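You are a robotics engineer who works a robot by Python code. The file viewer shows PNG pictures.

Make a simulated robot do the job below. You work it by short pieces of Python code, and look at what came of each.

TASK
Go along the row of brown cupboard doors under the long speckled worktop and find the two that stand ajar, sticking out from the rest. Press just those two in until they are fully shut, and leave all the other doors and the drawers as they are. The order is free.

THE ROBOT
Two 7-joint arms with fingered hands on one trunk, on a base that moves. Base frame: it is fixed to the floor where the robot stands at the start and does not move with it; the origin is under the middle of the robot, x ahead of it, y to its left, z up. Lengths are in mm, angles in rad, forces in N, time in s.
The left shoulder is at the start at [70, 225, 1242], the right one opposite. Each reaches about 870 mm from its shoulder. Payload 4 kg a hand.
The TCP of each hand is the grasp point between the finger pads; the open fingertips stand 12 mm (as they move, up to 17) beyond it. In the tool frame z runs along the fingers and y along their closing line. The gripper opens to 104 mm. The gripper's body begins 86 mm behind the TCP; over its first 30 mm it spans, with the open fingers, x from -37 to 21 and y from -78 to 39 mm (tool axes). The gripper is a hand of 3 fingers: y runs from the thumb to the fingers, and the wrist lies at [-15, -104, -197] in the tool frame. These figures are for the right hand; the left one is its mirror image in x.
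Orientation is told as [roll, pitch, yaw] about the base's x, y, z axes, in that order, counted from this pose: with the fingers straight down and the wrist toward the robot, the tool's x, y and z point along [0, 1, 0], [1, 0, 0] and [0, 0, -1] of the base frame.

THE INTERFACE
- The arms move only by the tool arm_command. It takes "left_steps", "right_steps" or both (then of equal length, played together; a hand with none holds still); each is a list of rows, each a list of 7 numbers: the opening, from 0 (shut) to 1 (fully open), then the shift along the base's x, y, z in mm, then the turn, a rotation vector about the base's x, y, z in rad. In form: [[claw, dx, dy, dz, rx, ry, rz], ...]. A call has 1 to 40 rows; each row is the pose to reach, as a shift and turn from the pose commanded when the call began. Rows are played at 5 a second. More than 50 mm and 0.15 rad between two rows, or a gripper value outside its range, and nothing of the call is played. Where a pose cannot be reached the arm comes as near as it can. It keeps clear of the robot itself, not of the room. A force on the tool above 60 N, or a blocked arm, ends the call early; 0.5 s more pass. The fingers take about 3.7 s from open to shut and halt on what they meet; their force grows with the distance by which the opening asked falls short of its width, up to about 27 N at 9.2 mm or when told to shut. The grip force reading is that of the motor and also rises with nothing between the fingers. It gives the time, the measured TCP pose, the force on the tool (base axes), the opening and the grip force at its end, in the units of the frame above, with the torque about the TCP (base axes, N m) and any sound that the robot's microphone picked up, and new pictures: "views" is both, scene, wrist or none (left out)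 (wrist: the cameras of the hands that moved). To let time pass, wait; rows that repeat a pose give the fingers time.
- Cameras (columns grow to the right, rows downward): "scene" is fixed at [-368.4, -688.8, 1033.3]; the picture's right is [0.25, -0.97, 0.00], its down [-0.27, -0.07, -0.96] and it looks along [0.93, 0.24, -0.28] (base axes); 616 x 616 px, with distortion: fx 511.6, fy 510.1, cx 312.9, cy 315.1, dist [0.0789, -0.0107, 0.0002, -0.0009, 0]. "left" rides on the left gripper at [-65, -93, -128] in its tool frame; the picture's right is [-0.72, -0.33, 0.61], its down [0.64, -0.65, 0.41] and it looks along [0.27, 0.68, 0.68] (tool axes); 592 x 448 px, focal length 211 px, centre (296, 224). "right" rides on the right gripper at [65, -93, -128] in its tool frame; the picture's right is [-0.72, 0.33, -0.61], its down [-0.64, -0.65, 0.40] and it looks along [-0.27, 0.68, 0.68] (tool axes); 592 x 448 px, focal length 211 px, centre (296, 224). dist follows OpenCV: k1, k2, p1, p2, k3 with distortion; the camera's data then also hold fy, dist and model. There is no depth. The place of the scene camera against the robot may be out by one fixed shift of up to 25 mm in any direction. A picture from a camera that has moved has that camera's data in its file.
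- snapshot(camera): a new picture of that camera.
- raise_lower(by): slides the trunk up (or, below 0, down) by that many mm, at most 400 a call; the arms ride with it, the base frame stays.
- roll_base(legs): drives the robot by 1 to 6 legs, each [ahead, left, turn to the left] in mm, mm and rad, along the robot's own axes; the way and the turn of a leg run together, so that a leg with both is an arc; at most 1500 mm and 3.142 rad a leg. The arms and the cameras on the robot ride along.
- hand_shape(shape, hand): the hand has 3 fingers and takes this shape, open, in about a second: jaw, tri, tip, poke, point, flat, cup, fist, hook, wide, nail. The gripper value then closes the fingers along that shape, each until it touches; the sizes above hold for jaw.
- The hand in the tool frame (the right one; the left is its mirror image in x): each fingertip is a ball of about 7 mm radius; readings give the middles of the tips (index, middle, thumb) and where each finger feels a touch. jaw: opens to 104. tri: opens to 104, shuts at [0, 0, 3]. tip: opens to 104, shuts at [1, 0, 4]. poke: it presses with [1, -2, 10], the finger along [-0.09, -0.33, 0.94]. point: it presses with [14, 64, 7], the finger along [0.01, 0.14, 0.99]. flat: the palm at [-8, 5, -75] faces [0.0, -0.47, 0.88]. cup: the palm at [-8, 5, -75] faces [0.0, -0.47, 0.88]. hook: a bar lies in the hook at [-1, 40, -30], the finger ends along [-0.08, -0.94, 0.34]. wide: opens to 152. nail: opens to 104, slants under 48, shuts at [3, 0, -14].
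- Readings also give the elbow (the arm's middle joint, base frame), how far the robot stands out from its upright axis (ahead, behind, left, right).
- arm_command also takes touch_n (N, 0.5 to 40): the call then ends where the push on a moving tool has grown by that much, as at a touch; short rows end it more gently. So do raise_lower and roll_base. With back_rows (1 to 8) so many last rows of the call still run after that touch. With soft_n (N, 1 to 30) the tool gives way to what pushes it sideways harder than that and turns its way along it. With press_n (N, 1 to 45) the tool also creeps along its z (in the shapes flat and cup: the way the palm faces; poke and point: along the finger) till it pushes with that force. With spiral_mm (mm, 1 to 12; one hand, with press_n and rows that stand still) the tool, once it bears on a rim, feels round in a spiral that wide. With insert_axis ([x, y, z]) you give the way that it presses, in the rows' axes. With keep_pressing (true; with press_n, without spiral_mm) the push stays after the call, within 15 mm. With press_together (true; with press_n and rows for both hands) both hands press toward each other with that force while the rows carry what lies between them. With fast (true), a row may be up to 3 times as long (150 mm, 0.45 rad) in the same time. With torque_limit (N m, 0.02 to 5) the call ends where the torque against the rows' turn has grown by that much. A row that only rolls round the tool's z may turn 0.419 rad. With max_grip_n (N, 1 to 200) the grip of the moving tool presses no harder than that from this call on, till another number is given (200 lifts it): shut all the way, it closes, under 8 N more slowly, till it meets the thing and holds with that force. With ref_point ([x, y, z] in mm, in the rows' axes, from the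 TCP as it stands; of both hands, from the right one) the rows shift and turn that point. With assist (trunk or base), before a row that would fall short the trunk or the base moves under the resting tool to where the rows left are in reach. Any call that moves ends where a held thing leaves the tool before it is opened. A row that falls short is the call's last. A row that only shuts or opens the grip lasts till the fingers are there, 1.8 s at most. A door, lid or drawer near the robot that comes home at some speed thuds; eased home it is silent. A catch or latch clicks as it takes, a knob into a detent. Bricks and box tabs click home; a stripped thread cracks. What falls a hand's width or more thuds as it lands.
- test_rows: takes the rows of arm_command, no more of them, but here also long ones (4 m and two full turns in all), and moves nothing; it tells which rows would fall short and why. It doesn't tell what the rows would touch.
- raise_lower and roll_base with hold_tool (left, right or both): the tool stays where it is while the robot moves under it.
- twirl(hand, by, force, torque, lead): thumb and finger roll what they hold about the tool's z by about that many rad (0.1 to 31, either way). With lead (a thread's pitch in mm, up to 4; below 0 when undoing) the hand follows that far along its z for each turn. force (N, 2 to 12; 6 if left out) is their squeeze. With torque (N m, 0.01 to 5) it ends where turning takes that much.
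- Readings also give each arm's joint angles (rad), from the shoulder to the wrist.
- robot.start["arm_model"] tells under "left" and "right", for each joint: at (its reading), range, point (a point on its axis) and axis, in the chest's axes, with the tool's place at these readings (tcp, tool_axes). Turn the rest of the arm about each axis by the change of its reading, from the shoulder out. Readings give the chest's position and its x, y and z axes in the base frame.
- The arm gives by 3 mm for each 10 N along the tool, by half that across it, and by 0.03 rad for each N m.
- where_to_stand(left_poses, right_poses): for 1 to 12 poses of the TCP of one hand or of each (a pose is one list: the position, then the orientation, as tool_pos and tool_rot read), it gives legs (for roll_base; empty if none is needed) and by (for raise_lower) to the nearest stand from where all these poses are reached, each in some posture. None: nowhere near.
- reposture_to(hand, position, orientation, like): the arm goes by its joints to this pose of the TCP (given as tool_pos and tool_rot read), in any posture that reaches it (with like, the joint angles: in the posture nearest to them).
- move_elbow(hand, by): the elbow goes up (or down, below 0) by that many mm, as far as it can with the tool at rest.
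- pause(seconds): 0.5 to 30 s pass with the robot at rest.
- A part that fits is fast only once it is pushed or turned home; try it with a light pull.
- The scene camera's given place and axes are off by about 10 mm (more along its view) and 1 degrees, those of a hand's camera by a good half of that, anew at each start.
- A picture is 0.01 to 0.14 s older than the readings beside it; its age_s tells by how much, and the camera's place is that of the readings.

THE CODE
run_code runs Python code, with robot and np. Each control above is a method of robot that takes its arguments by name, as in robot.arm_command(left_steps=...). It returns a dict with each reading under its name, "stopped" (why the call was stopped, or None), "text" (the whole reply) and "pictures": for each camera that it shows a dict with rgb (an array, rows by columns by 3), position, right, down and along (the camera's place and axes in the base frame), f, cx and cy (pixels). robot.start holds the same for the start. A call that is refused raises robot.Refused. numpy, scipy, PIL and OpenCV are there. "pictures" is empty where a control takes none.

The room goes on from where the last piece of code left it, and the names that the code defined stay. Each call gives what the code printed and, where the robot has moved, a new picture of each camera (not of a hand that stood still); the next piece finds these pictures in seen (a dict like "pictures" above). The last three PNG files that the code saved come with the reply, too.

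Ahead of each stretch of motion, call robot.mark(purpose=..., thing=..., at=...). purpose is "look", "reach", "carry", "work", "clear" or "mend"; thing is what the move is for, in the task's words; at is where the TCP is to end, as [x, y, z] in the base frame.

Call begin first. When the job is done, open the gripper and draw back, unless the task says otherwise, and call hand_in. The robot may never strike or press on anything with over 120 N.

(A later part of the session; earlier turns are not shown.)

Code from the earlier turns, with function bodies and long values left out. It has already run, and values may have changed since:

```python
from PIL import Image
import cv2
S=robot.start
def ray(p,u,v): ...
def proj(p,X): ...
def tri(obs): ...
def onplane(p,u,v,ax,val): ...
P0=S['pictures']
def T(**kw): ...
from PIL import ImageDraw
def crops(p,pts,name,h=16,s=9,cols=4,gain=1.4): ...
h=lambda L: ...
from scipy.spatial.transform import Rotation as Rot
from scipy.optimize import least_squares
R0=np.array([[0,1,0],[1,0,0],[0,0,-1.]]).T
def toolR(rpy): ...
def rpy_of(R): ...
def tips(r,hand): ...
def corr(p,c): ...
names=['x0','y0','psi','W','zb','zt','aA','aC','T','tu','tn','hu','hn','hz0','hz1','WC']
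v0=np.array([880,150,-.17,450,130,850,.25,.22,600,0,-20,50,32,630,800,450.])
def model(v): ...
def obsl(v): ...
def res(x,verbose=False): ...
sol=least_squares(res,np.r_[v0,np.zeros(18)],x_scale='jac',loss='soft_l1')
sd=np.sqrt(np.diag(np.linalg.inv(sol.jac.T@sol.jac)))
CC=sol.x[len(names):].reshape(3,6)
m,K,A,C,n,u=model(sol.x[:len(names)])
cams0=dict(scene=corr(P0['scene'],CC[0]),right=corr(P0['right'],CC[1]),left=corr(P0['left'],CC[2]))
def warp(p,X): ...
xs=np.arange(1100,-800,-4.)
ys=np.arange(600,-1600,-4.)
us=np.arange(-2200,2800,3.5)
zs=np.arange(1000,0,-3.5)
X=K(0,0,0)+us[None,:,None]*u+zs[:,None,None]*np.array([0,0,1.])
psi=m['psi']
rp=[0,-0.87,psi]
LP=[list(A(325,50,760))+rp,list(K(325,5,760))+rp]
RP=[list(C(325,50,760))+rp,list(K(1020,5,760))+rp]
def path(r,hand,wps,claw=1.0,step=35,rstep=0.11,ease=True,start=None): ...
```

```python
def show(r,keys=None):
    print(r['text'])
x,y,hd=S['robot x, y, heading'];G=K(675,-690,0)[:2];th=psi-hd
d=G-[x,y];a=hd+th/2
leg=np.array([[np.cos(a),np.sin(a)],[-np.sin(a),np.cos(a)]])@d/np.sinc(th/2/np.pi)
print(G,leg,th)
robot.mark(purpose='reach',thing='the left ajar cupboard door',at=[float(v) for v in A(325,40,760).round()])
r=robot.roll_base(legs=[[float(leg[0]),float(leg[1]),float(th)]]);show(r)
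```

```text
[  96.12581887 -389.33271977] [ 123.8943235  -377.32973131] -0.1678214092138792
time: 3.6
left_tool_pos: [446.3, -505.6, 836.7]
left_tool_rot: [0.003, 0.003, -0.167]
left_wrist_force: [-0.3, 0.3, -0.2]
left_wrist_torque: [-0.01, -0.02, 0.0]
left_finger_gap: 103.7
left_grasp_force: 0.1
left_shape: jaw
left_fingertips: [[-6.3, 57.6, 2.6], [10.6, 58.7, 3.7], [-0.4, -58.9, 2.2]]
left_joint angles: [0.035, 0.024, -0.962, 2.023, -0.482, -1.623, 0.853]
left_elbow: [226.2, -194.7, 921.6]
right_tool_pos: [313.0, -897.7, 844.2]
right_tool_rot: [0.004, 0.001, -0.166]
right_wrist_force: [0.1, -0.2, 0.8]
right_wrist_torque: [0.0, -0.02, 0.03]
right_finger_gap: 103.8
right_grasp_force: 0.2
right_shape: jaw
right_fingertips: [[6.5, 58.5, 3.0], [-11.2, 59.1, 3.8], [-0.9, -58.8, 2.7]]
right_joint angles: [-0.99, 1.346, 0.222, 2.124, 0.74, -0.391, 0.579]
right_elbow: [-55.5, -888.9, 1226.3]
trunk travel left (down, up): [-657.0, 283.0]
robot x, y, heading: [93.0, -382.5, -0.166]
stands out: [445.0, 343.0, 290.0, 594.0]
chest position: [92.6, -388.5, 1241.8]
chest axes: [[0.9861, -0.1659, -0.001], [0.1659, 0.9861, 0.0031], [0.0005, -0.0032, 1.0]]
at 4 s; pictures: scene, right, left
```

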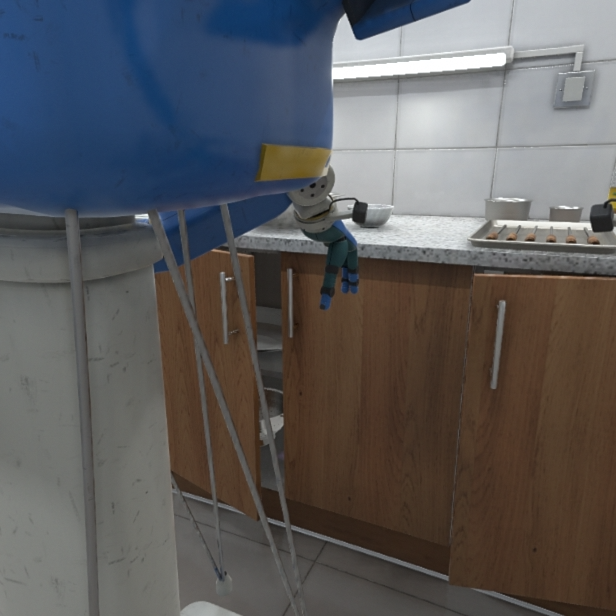

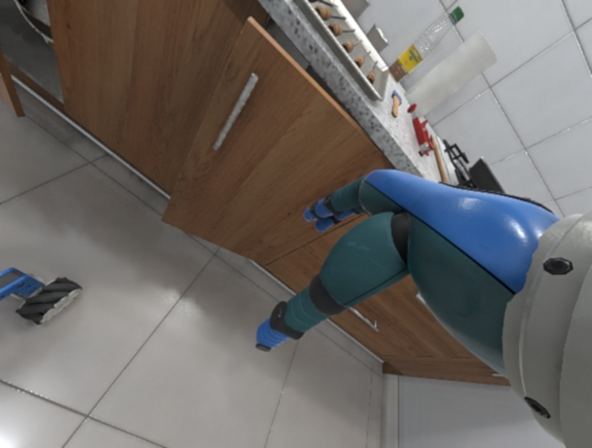

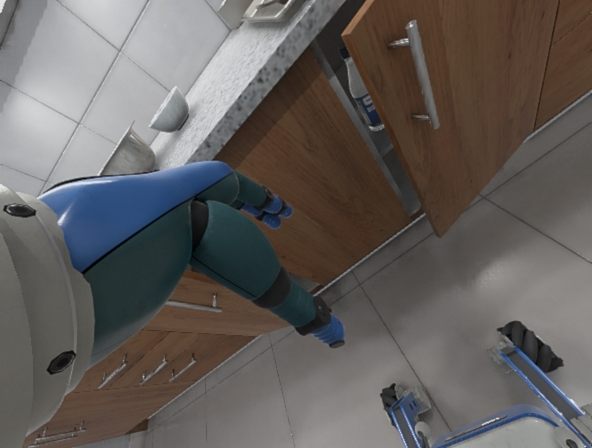

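```python
P1=dict(seen);r1=r
def cam(pics,k): return corr(pics[k],CC[['scene','right','left'].index(k)])
def overlay(p,name,s=2,closed=False):
    im=Image.fromarray(p['rgb']);im=im.resize((im.width*s,im.height*s),Image.LANCZOS);d=ImageDraw.Draw(im)
    W,WC,zb,zt=m['W'],m['WC'],m['zb'],m['zt']
    def seg(a,b,col):
        for t in np.linspace(0,1,25):
            X=a+(b-a)*t
            if (X-p['position'])@p['along']<30: continue
            x,y=(proj(p,X)+.5)*s;d.ellipse((x-1,y-1,x+1,y+1),fill=col)
    fs=[(lambda s_,o,z:K(2*W-s_,-o,z),W,'cyan')]
    fs+=[(lambda s_,o,z:K(s_,-o,z),W,'lime'),(lambda s_,o,z:K(2*W+WC-s_,-o,z),WC,'yellow')] if closed else [(A,W,'lime'),(C,WC,'yellow')]
    for f,w,col in fs:
        c=[f(0,0,zb),f(w-2,0,zb),f(w-2,0,zt),f(0,0,zt)]
        for i in range(4): seg(c[i],c[(i+1)%4],col)
        seg(f(w-m['hu'],m['hn'],m['hz0']),f(w-m['hu'],m['hn'],m['hz1']),'red')
    im.save(name)
for k in P1: overlay(cam(P1,k),f'o_{k}.png')
```

```text
at 4 s; pictures: o_scene.png, o_right.png, o_left.png
```

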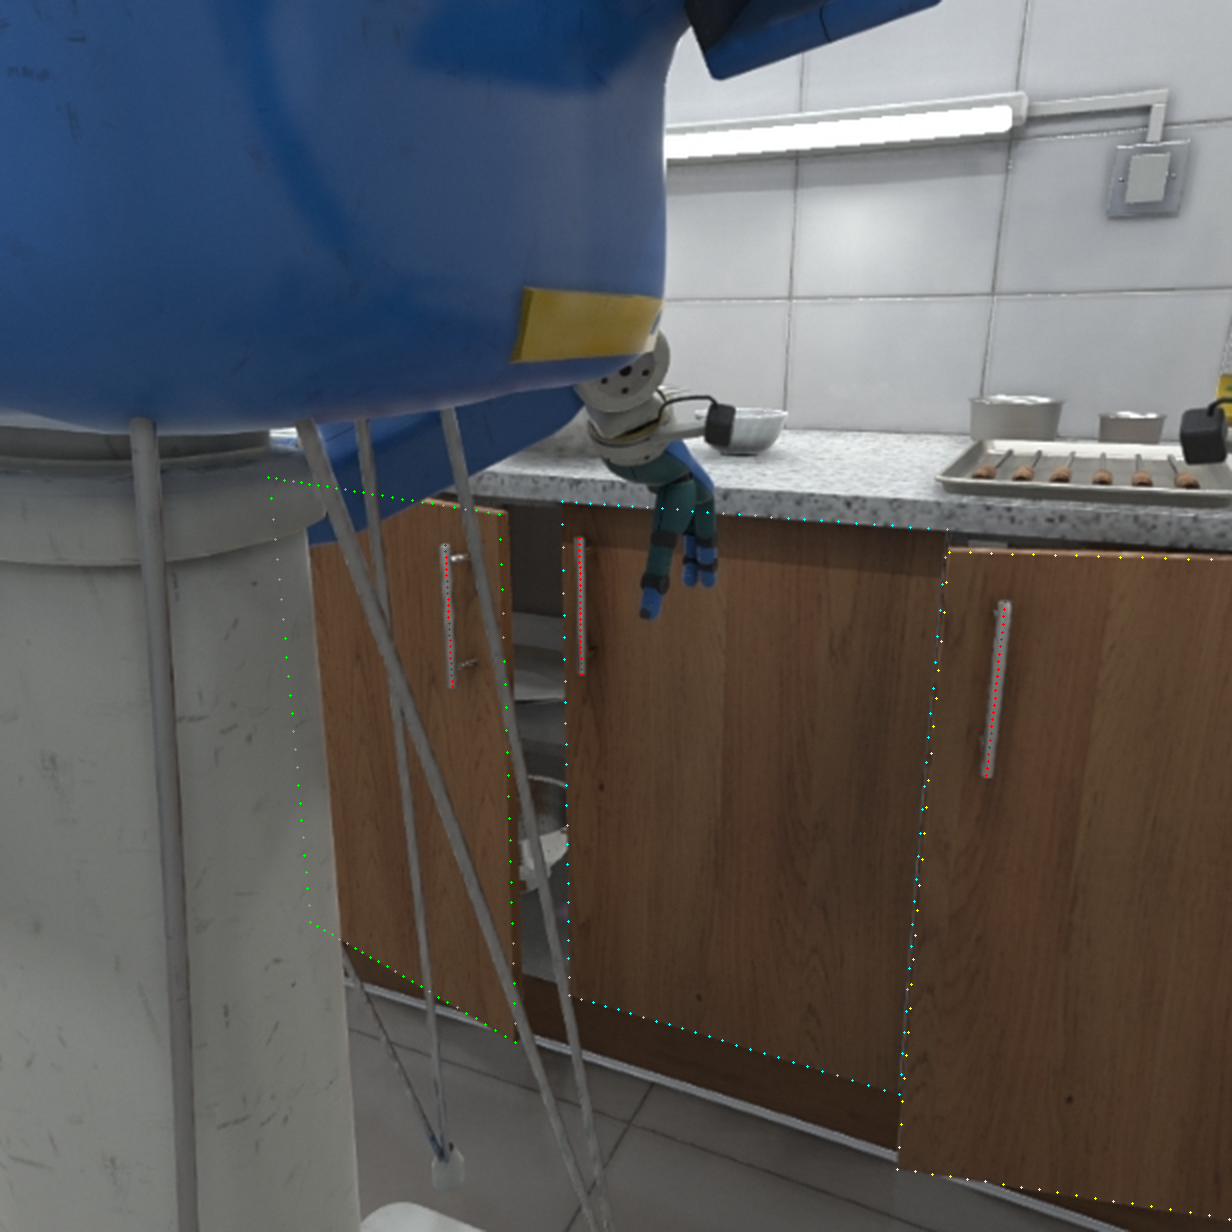

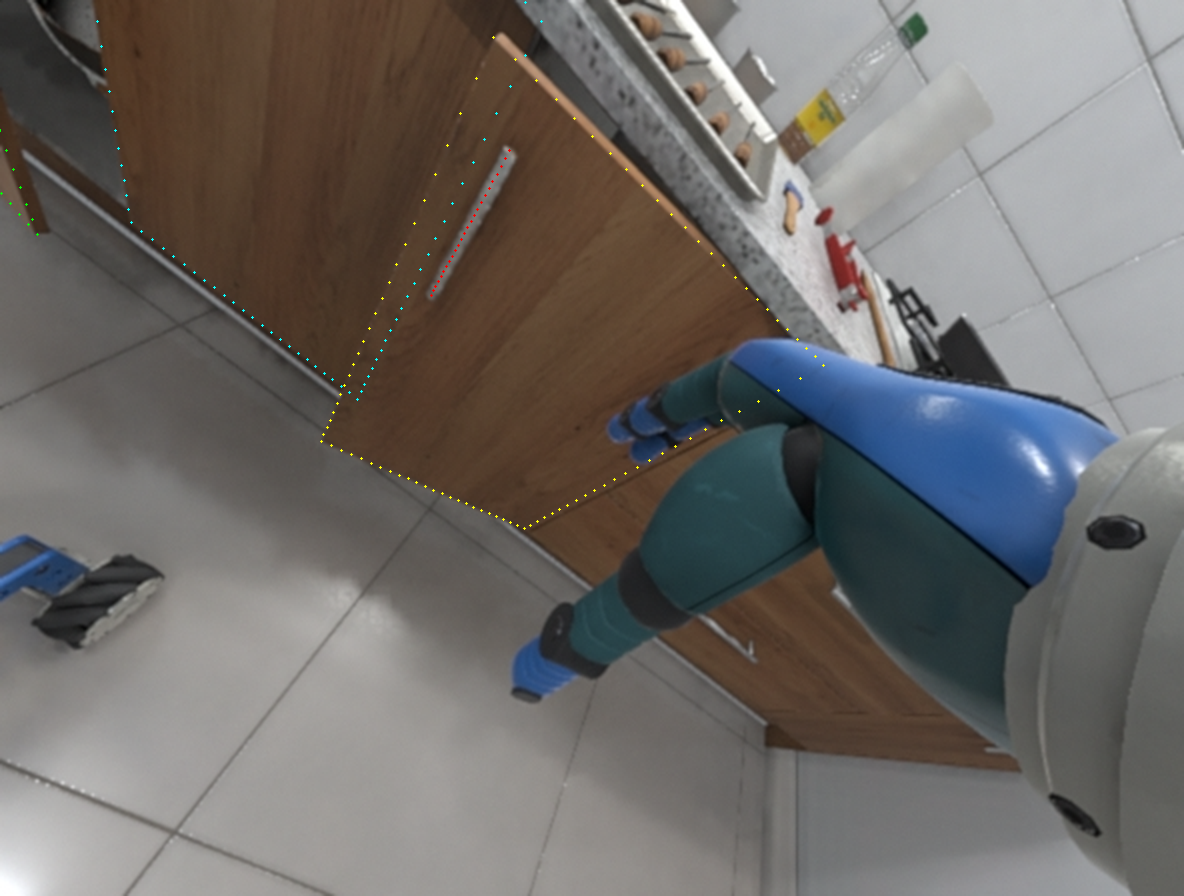

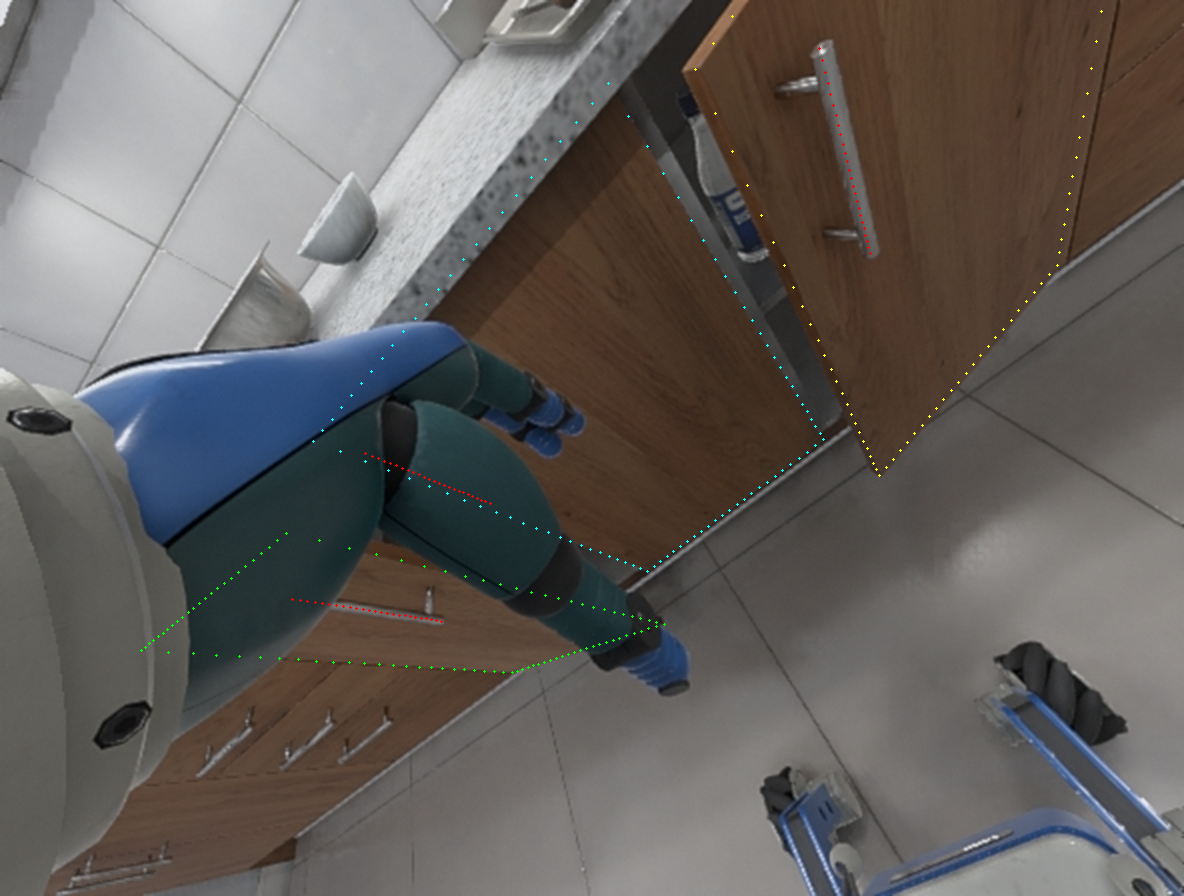

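```python
def kc(X): d=np.array(X)-K(0,0,0);return np.round([d@u,d@n,d[2]],1)
fl=lambda X:[float(v) for v in np.round(X,1)]
rp=[0,-0.87,psi]
wps=[(K(385,-235,775),[0,-0.72,psi]),(K(322,-128,760),rp)]
rows=path(r,'left',wps)
print([tuple(kc(np.array(r['left_tool_pos'])+q[1:4])) for q in rows])
t=robot.test_rows(left_steps=path(r,'left',wps+[(K(332,10,760),rp)]));print(t['text'])
if 'every row' in t['text']:
    robot.mark(purpose='reach',thing='the left ajar cupboard door',at=fl(wps[-1][0]))
    r=robot.hand_shape(shape='fist',hand='left');print(r['left_fingertips'])
    r=robot.arm_command(left_steps=path(r,'left',wps));show(r);print(kc(r['left_tool_pos']))
```

```text
[(np.float64(712.2), np.float64(-327.9), np.float64(833.7)), (np.float64(689.2), np.float64(-330.2), np.float64(829.9)), (np.float64(662.9), np.float64(-331.4), np.float64(825.7)), (np.float64(634.1), np.float64(-331.0), np.float64(821.0)), (np.float64(603.8), np.float64(-328.7), np.float64(816.0)), (np.float64(572.8), np.float64(-324.2), np.float64(810.8)), (np.float64(541.7), np.float64(-317.3), np.float64(805.5)), (np.float64(511.5), np.float64(-308.2), np.float64(800.2)), (np.float64(482.7), np.float64(-297.0), np.float64(795.0)), (np.float64(455.8), np.float64(-284.1), np.float64(790.0)), (np.float64(431.3), np.float64(-269.9), np.float64(785.1)), (np.float64(409.5), np.float64(-255.0), np.float64(780.6)), (np.float64(390.6), np.float64(-239.9), np.float64(776.3)), (np.float64(374.2), np.float64(-223.8), np.float64(772.5)), (np.float64(359.5), np.float64(-203.8), np.float64(769.1)), (np.float64(346.8), np.float64(-182.2), np.float64(766.1)), (np.float64(336.3), np.float64(-161.4), np.float64(763.6)), (np.float64(328.0), np.float64(-143.0), np.float64(761.6)), (np.float64(322.0), np.float64(-128.0), np.float64(760.0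))]
every row is in reach
left fingertips at the last pose, as now bent (base frame): [[881.0, -178.0, 803.0], [885.0, -162.0, 803.0], [807.0, -160.0, 714.0]]
[[-5.3, -6.8, -54.1], [10.4, -7.2, -54.6], [-20.7, 20.8, -20.5]]
time: 10.3
left_tool_pos: [707.6, -135.5, 762.5]
left_tool_rot: [0.0, -0.869, -0.168]
left_wrist_force: [0.1, 0.1, 0.7]
left_wrist_torque: [-0.02, 0.03, 0.0]
left_finger_gap: 0.0
left_grasp_force: 0.1
left_shape: fist
left_fingertips: [[-5.3, -5.1, -58.3], [8.2, -7.2, -56.1], [-19.8, 17.7, -18.6]]
left_joint angles: [0.009, 0.766, -0.634, 1.388, -1.756, -0.6, 2.595]
left_elbow: [259.7, 28.4, 998.6]
right_tool_pos: [313.7, -897.0, 843.6]
right_tool_rot: [0.002, 0.001, -0.166]
right_wrist_force: [0.6, -0.1, -0.5]
right_wrist_torque: [0.0, -0.03, -0.03]
right_finger_gap: 103.8
right_grasp_force: 0.1
right_shape: jaw
right_fingertips: [[6.5, 58.5, 3.0], [-11.2, 59.1, 3.8], [-0.9, -58.8, 2.7]]
right_joint angles: [-0.991, 1.349, 0.22, 2.121, 0.744, -0.386, 0.578]
right_elbow: [-57.3, -888.4, 1231.5]
left joints allow a turn about the tool's z of: [2.793, -5.236]
trunk travel left (down, up): [-657.0, 283.0]
robot x, y, heading: [93.0, -382.1, -0.166]
stands out: [576.0, 344.0, 511.0, 591.0]
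chest position: [93.6, -384.1, 1242.0]
chest axes: [[0.9861, -0.1659, -0.0009], [0.1659, 0.9861, 0.0006], [0.0008, -0.0007, 1.0]]
[ 322.6 -129.5  762.5]
at 10 s; pictures: scene, left
```

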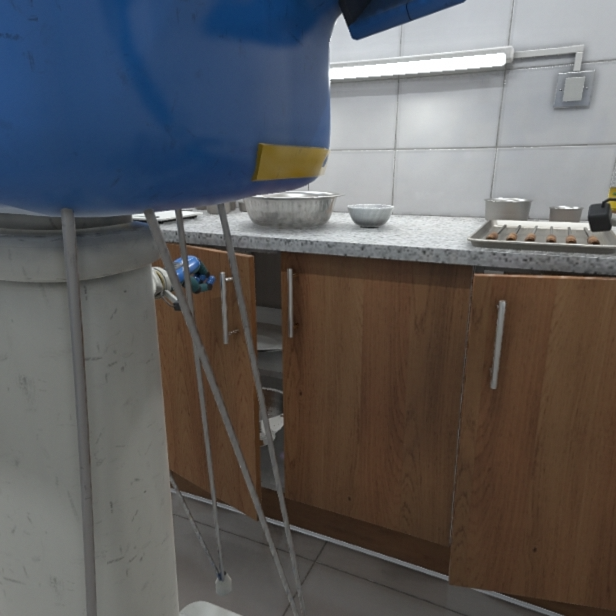

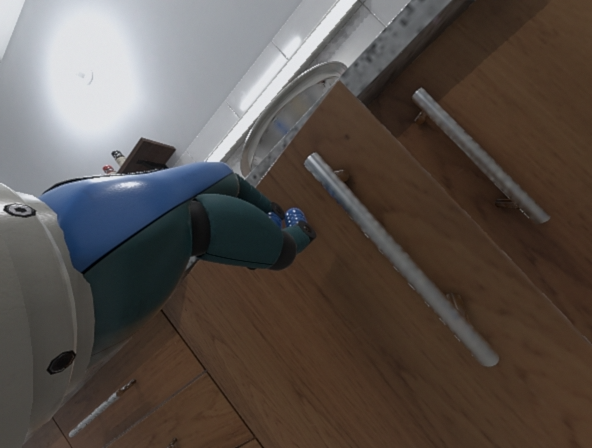

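```python
def press_rows(r,hand,uh,sg,n_end=9):
    p0=np.array(r[hand+'_tool_pos']);u0,n0,z0=kc(p0);Rr=np.hypot(u0-uh,88)
    ns=np.r_[np.linspace(n0,-25,22)[1:],np.linspace(-25,n_end,18)[1:]]
    rows=[]
    for b in ns:
        a=uh+sg*np.sqrt(Rr**2-min(88,max(0,-b))**2)
        rows.append([1.0]+fl(K(a,b,z0)-p0)+[0,0,0])
    return rows
rows=press_rows(r,'left',0,1)
robot.mark(purpose='work',thing='the left ajar cupboard door',at=fl(K(334,-4,762)))
r=robot.arm_command(left_steps=rows,touch_n=15);show(r);print(kc(r['left_tool_pos']))
```

```text
time: 17.8
left_tool_pos: [824.6, -167.1, 761.0]
left_tool_rot: [-0.001, -0.878, -0.174]
left_wrist_force: [-7.5, 1.5, -0.9]
left_wrist_torque: [-0.06, -0.16, -0.08]
left_finger_gap: 0.0
left_grasp_force: 0.0
left_shape: fist
left_fingertips: [[-6.4, -4.9, -58.4], [8.2, -7.2, -56.1], [-18.6, 18.5, -19.0]]
left_touch: [-, -, [-15.0, 23.8, -12.4]]
left_joint angles: [0.379, 0.628, -0.771, 0.937, -1.838, -0.576, 2.808]
left_elbow: [367.1, -35.9, 1002.4]
right_tool_pos: [313.7, -897.0, 844.5]
right_tool_rot: [0.002, 0.001, -0.166]
right_wrist_force: [0.3, -0.2, 0.0]
right_wrist_torque: [-0.03, 0.0, -0.01]
right_finger_gap: 103.8
right_grasp_force: 0.0
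right_shape: jaw
right_fingertips: [[6.5, 58.5, 3.0], [-11.2, 59.1, 3.8], [-0.9, -58.8, 2.7]]
right_joint angles: [-0.991, 1.349, 0.22, 2.121, 0.744, -0.386, 0.578]
right_elbow: [-57.3, -888.4, 1231.5]
left joints allow a turn about the tool's z of: [2.618, -4.887]
trunk travel left (down, up): [-657.0, 283.0]
robot x, y, heading: [93.1, -382.2, -0.168]
stands out: [694.0, 344.0, 463.0, 591.0]
chest position: [93.0, -383.4, 1240.8]
chest axes: [[0.9861, -0.166, 0.0002], [0.166, 0.9861, 0.0006], [-0.0003, -0.0005, 1.0]]
heard: click
stopped in row 35 (left hand): the force on the tool changed by as much as was asked; the commanded pose now lies on the row's line, as far along as the tool got
[334.2  -8.9 761. ]
at 18 s; pictures: scene, left
```

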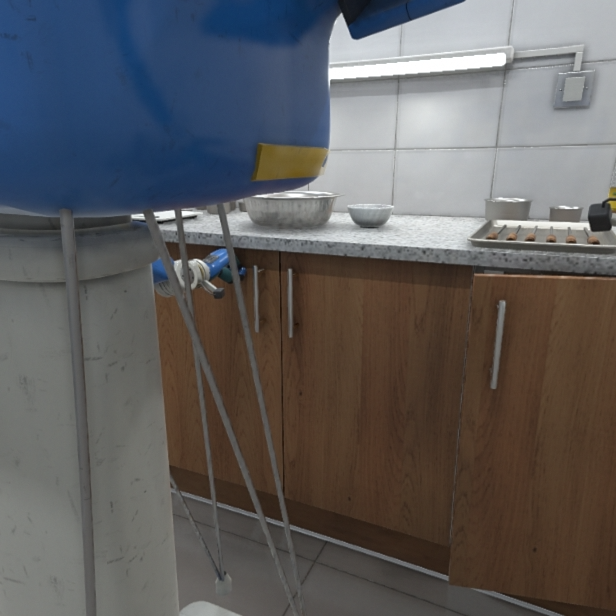

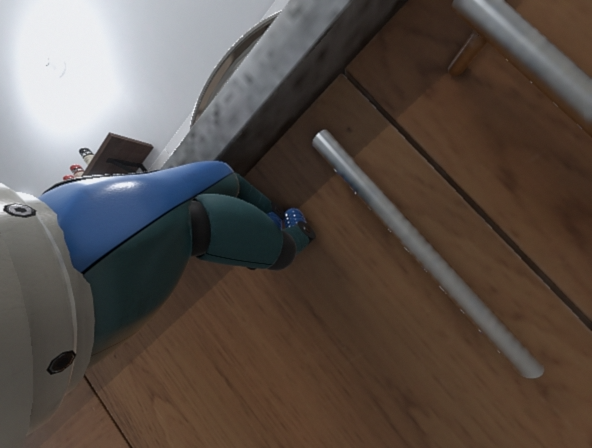

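```python
P2=dict(seen)
c=cam(P2,'scene');W=m['W']
pts=[proj(c,X) for X in (K(W,0,m['zb']),K(W,0,m['zt']),K(W-m['hu'],-m['hn'],m['hz0']),K(W+m['hu'],-m['hn'],m['hz0']))]
crops(P2['scene'],pts,'z.png',h=24,s=10,cols=2,gain=2)
overlay(cam(P2,'left'),'o_left.png',closed=True)
```

```text
at 18 s; pictures: z.png, o_left.png
```

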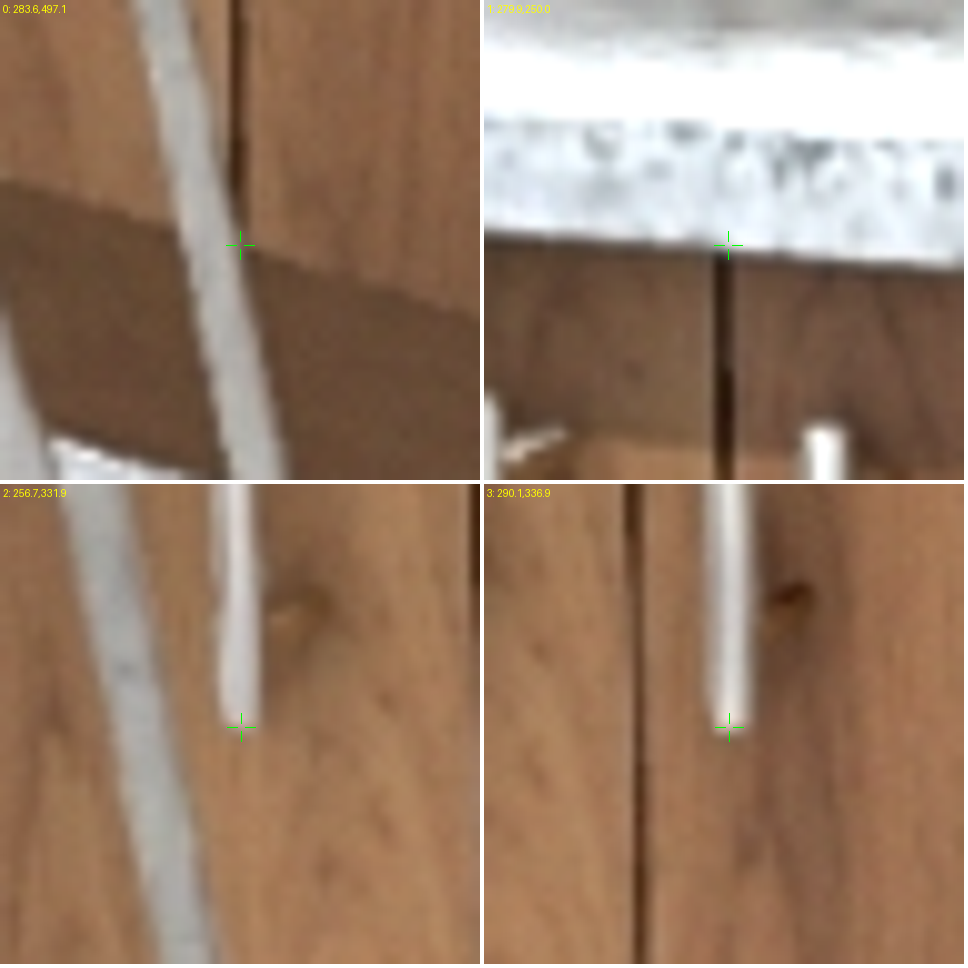

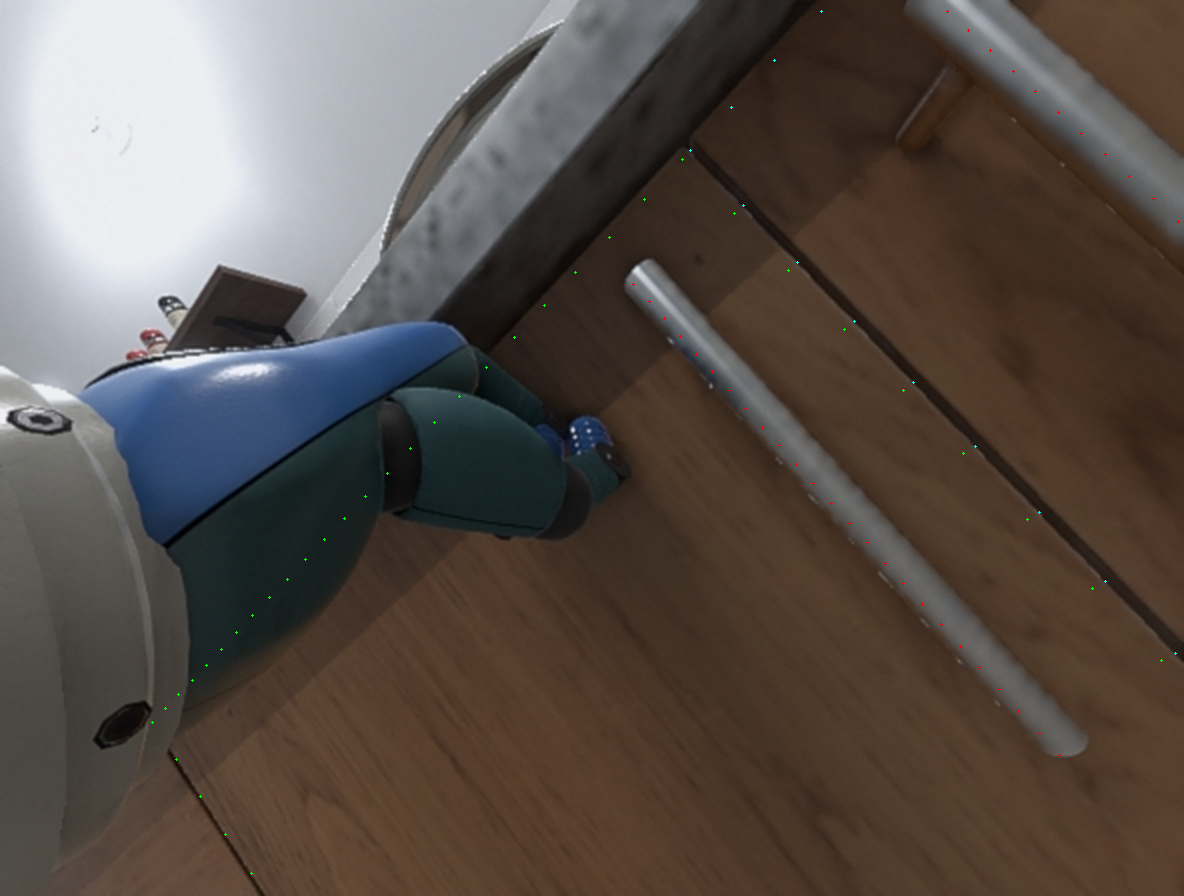

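```python
m['WC']=449.
back=K(340,-240,785)
robot.mark(purpose='clear',thing='the left cupboard door, now shut',at=fl(back))
r=robot.arm_command(left_steps=path(r,'left',[(back,rp)],step=30));print(r['stopped'],kc(r['left_tool_pos']),[l for l in r['text'].split('\n') if 'heard' in l])
uhC=2*m['W']+449
wps=[(K(uhC-322,-128,760),rp)]
t=robot.test_rows(right_steps=path(r,'right',wps+[(K(uhC-334,10,760),rp)]));print(t['text'])
if r['stopped'] is None and 'every row' in t['text']:
    robot.mark(purpose='reach',thing='the right ajar cupboard door',at=fl(wps[-1][0]))
    r=robot.hand_shape(shape='fist',hand='right')
    r=robot.arm_command(right_steps=path(r,'right',wps,step=30));show(r);print(kc(r['right_tool_pos']))
```

```text
None [ 340.7 -238.6  785.7] []
every row is in reach
right fingertips at the last pose, as now bent (base frame): [[770.0, -839.0, 804.0], [768.0, -856.0, 804.0], [694.0, -832.0, 715.0]]
time: 26.0
left_tool_pos: [599.4, -133.1, 786.1]
left_tool_rot: [-0.001, -0.865, -0.166]
left_wrist_force: [-0.2, 0.4, -0.8]
left_wrist_torque: [0.0, 0.0, 0.0]
left_finger_gap: 0.0
left_grasp_force: 0.1
left_shape: fist
left_fingertips: [[-6.4, -4.9, -58.4], [8.2, -7.2, -56.1], [-18.6, 18.5, -19.0]]
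left_joint angles: [-0.297, 0.86, -0.588, 1.733, -1.709, -0.695, 2.443]
left_elbow: [173.2, 63.2, 1029.1]
right_tool_pos: [591.2, -828.1, 760.8]
right_tool_rot: [-0.006, -0.87, -0.16]
right_wrist_force: [0.5, 0.5, 1.0]
right_wrist_torque: [0.02, 0.0, 0.03]
right_finger_gap: 0.0
right_grasp_force: 0.1
right_shape: fist
right_fingertips: [[5.7, -4.9, -58.3], [-9.7, -7.7, -57.0], [19.6, 17.6, -18.1]]
right_joint angles: [-0.127, 0.356, -0.035, 1.354, 0.077, 0.295, 0.276]
right_elbow: [92.0, -724.0, 940.6]
right joints allow a turn about the tool's z of: [0.698, -5.061]
trunk travel left (down, up): [-657.0, 283.0]
robot x, y, heading: [93.0, -382.1, -0.166]
stands out: [575.0, 344.0, 535.0, 417.0]
chest position: [93.1, -383.8, 1241.4]
chest axes: [[0.9862, -0.1658, -0.001], [0.1658, 0.9862, -0.0003], [0.001, 0.0001, 1.0]]
[1024.9 -128.6  760.8]
at 26 s; pictures: scene, right, left
```

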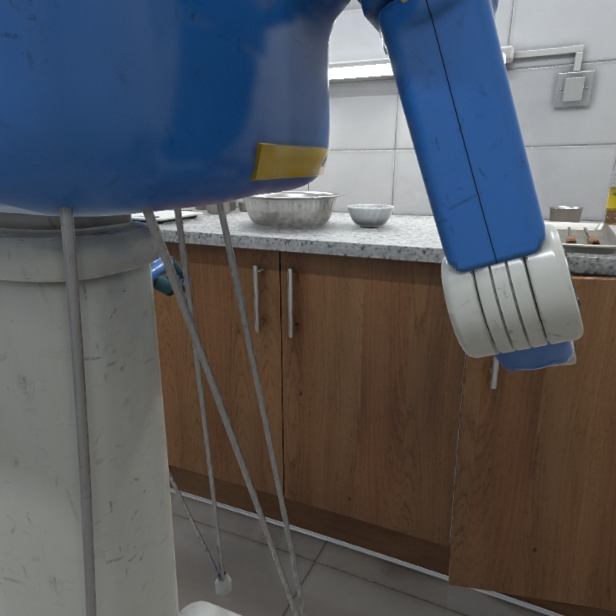

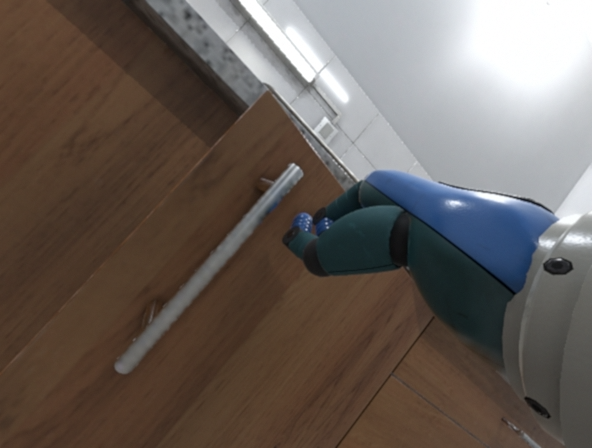

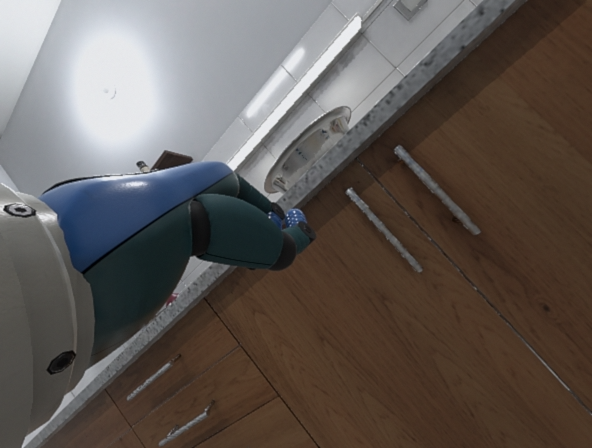

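```python
rows=press_rows(r,'right',uhC,-1,n_end=11)
robot.mark(purpose='work',thing='the right ajar cupboard door',at=fl(K(uhC-334,-8,761)))
r=robot.arm_command(right_steps=rows,touch_n=15);show(r);print(kc(r['right_tool_pos']))
```

```text
time: 33.0
left_tool_pos: [598.5, -133.6, 784.3]
left_tool_rot: [0.001, -0.867, -0.166]
left_wrist_force: [0.1, -0.3, 0.3]
left_wrist_torque: [-0.02, 0.01, -0.01]
left_finger_gap: 0.0
left_grasp_force: 0.2
left_shape: fist
left_fingertips: [[-6.4, -4.9, -58.4], [8.2, -7.2, -56.1], [-18.6, 18.5, -19.0]]
left_joint angles: [-0.297, 0.86, -0.588, 1.733, -1.71, -0.695, 2.443]
left_elbow: [173.8, 65.1, 1027.7]
right_tool_pos: [708.1, -835.6, 761.4]
right_tool_rot: [-0.005, -0.878, -0.156]
right_wrist_force: [-7.1, 1.1, 0.3]
right_wrist_torque: [0.0, -0.21, 0.09]
right_finger_gap: 0.0
right_grasp_force: 0.1
right_shape: fist
right_fingertips: [[5.7, -4.9, -58.3], [-9.7, -7.7, -57.0], [19.1, 18.4, -19.7]]
right_touch: [-, -, [14.9, 25.2, -12.6]]
right_joint angles: [0.243, 0.328, -0.054, 0.925, 0.072, 0.36, 0.271]
right_elbow: [216.0, -731.8, 956.9]
right joints allow a turn about the tool's z of: [0.698, -5.236]
trunk travel left (down, up): [-657.0, 283.0]
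robot x, y, heading: [93.1, -382.2, -0.166]
stands out: [691.0, 344.0, 535.0, 406.0]
chest position: [92.0, -382.3, 1241.6]
chest axes: [[0.9862, -0.1657, 0.0001], [0.1657, 0.9862, -0.0003], [0.0, 0.0003, 1.0]]
heard: click
stopped in row 33 (right hand): the force on the tool changed by as much as was asked; the commanded pose now lies on the row's line, as far along as the tool got
[1012.8  -12.1  761.4]
at 33 s; pictures: scene, right
```

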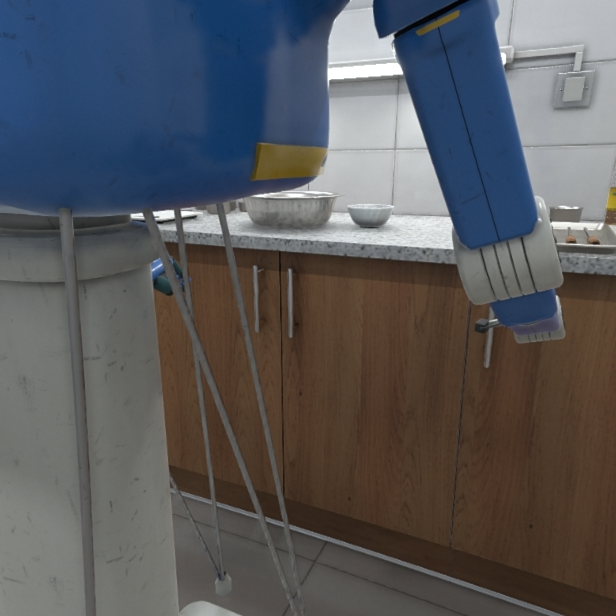

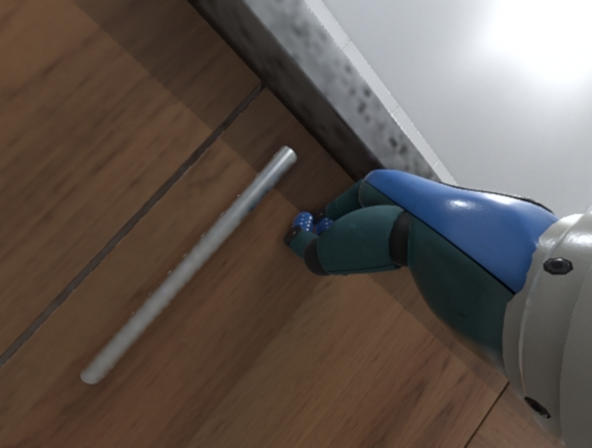

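```python
P3=dict(seen)
c=cam(P3,'scene')
pts=[proj(c,X) for X in (K(2*W,0,m['zb']),K(2*W+m['hu'],-m['hn'],m['hz0']))]
crops(P3['scene'],pts,'z.png',h=30,s=9,cols=2,gain=2.2)
crops(P3['right'],[(235,110)],'z2.png',h=70,s=6,cols=1,gain=2.2)
```

```text
at 33 s; pictures: z.png, z2.png
```

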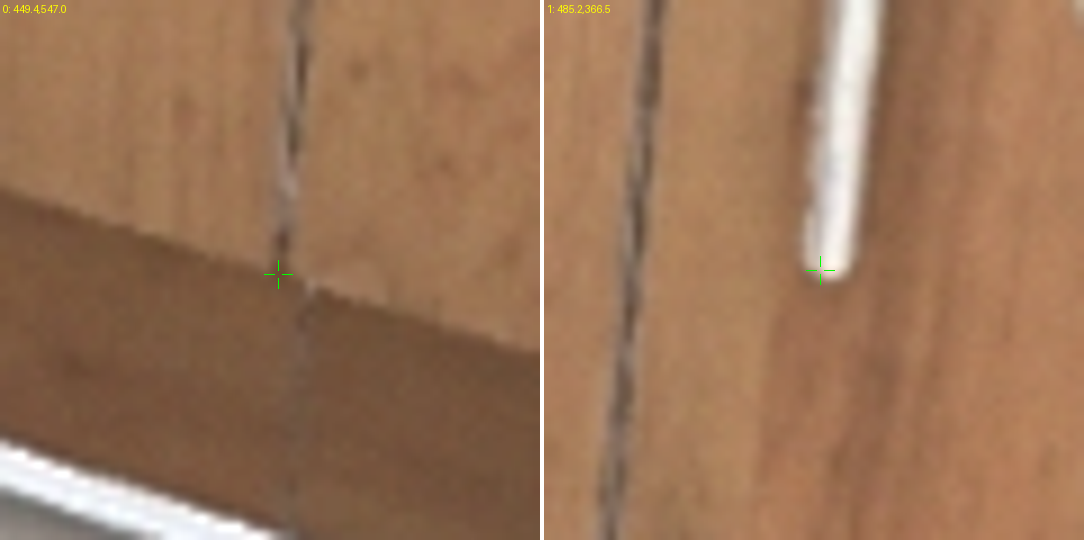

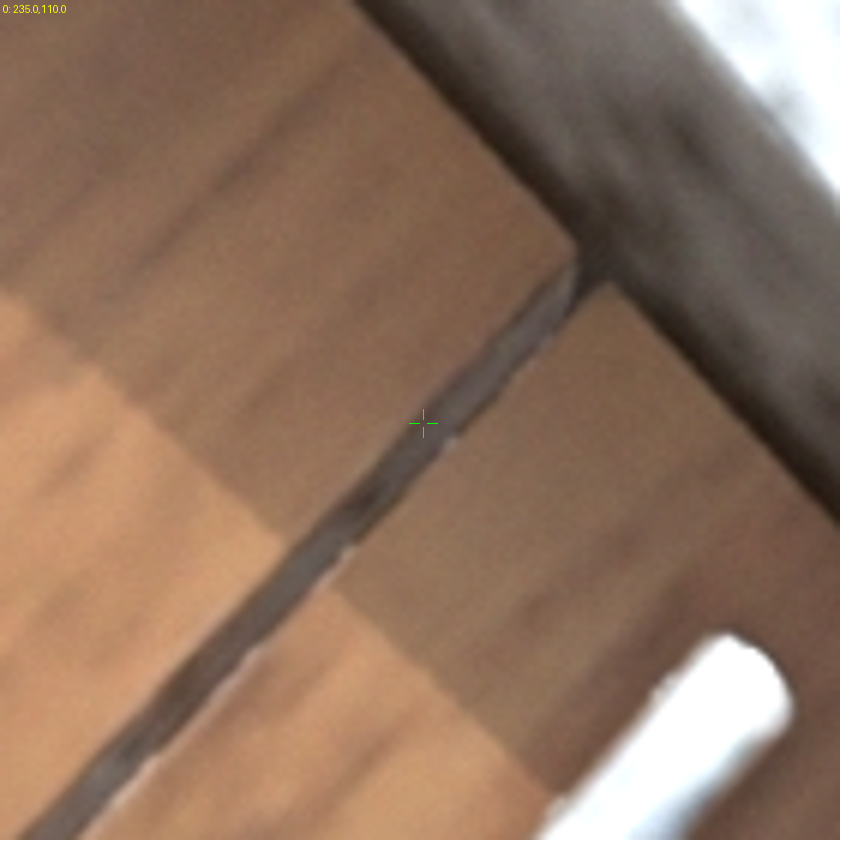

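```python
back=K(uhC-334,-240,785)
robot.mark(purpose='clear',thing='the right cupboard door, now shut',at=fl(back))
r=robot.arm_command(right_steps=path(r,'right',[(back,rp)],step=30));print(r['stopped'],kc(r['right_tool_pos']),[l for l in r['text'].split('\n') if 'heard' in l])
r=robot.hand_shape(shape='jaw',hand='right')
r=robot.hand_shape(shape='jaw',hand='left');show(r)
```

```text
None [1011.5 -237.2  786.1] []
time: 37.8
left_tool_pos: [598.9, -133.6, 784.0]
left_tool_rot: [0.001, -0.867, -0.166]
left_wrist_force: [-1.2, 0.7, 0.4]
left_wrist_torque: [-0.05, 0.01, -0.01]
left_finger_gap: 96.6
left_grasp_force: 0.0
left_shape: jaw
left_fingertips: [[-7.5, 55.0, 4.4], [11.1, 55.0, 5.0], [-1.7, -55.8, 2.7]]
left_joint angles: [-0.297, 0.86, -0.588, 1.733, -1.709, -0.695, 2.443]
left_elbow: [172.9, 66.9, 1027.4]
right_tool_pos: [486.5, -796.7, 786.0]
right_tool_rot: [0.004, -0.861, -0.18]
right_wrist_force: [0.3, 0.7, 0.8]
right_wrist_torque: [-0.01, 0.03, 0.01]
right_finger_gap: 97.2
right_grasp_force: 0.0
right_shape: jaw
right_fingertips: [[5.5, 58.9, 2.2], [-10.4, 58.5, 3.5], [0.1, -59.0, 0.8]]
right_joint angles: [-0.463, 0.335, -0.017, 1.712, 0.08, 0.258, 0.251]
right_elbow: [-15.4, -690.6, 960.4]
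trunk travel left (down, up): [-657.0, 283.0]
robot x, y, heading: [93.0, -382.1, -0.166]
stands out: [509.0, 344.0, 535.0, 401.0]
chest position: [94.1, -382.8, 1241.7]
chest axes: [[0.9862, -0.1659, -0.0007], [0.1659, 0.9862, -0.0004], [0.0007, 0.0002, 1.0]]
at 38 s; pictures: scene, right, left
```

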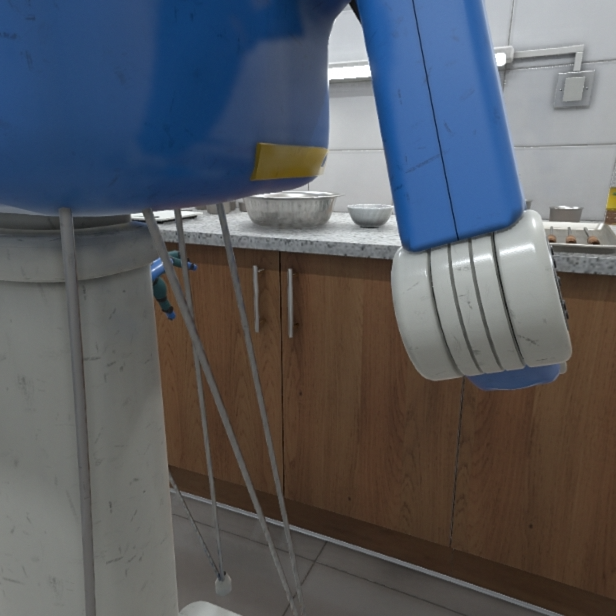

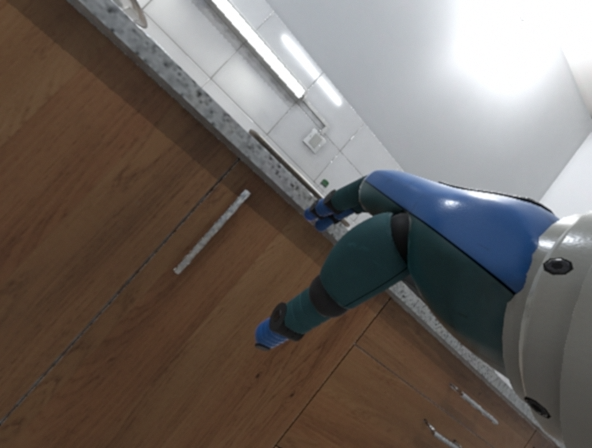

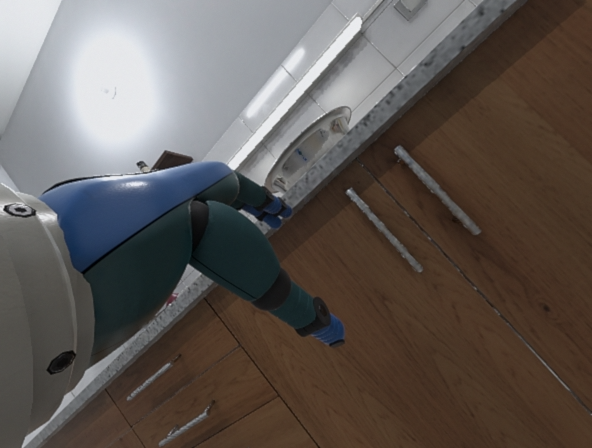

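```python
P4=dict(seen)
def cr(p,b,s=5): return cv2.resize(np.clip(p['rgb'][b[1]:b[3],b[0]:b[2]]*2.2,0,255).astype(np.uint8),None,fx=s,fy=s,interpolation=cv2.INTER_CUBIC)
a=(225,465,345,530);b=(390,515,510,580)
Image.fromarray(np.vstack([np.hstack([cr(P2['scene'],a),cr(P3['scene'],b)]),np.hstack([cr(P4['scene'],a),cr(P4['scene'],b)])])).save('cmp.png')
```

```text
at 38 s; pictures: cmp.png
```

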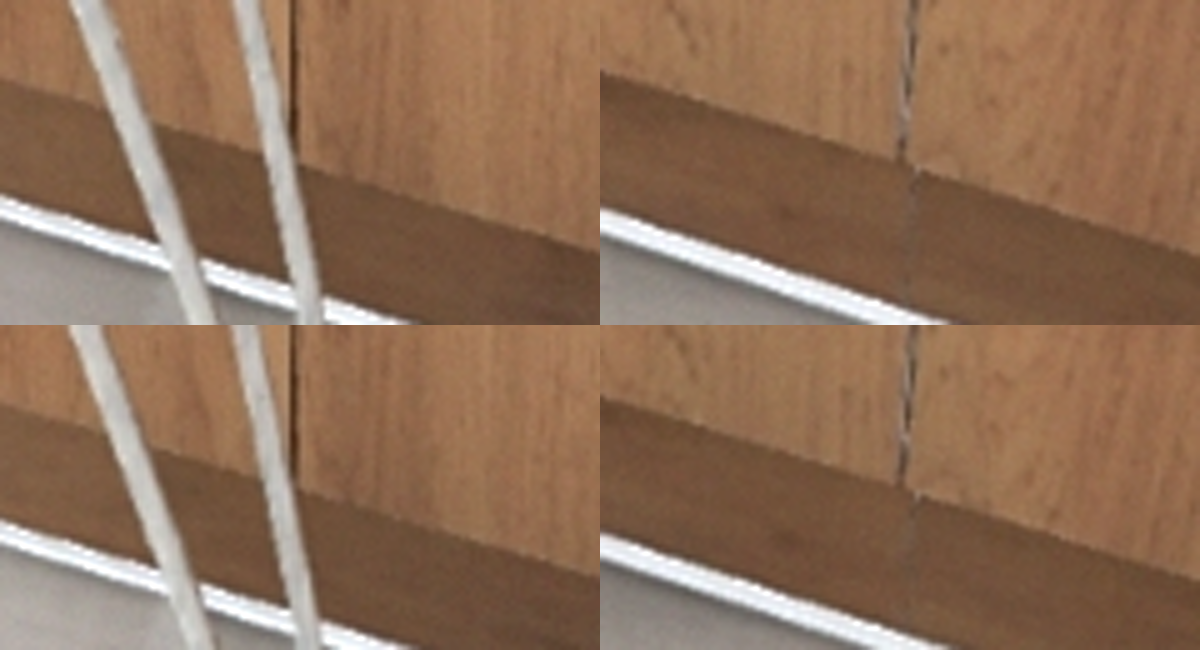

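Request:
hand_in()

```text
Handed in.
```

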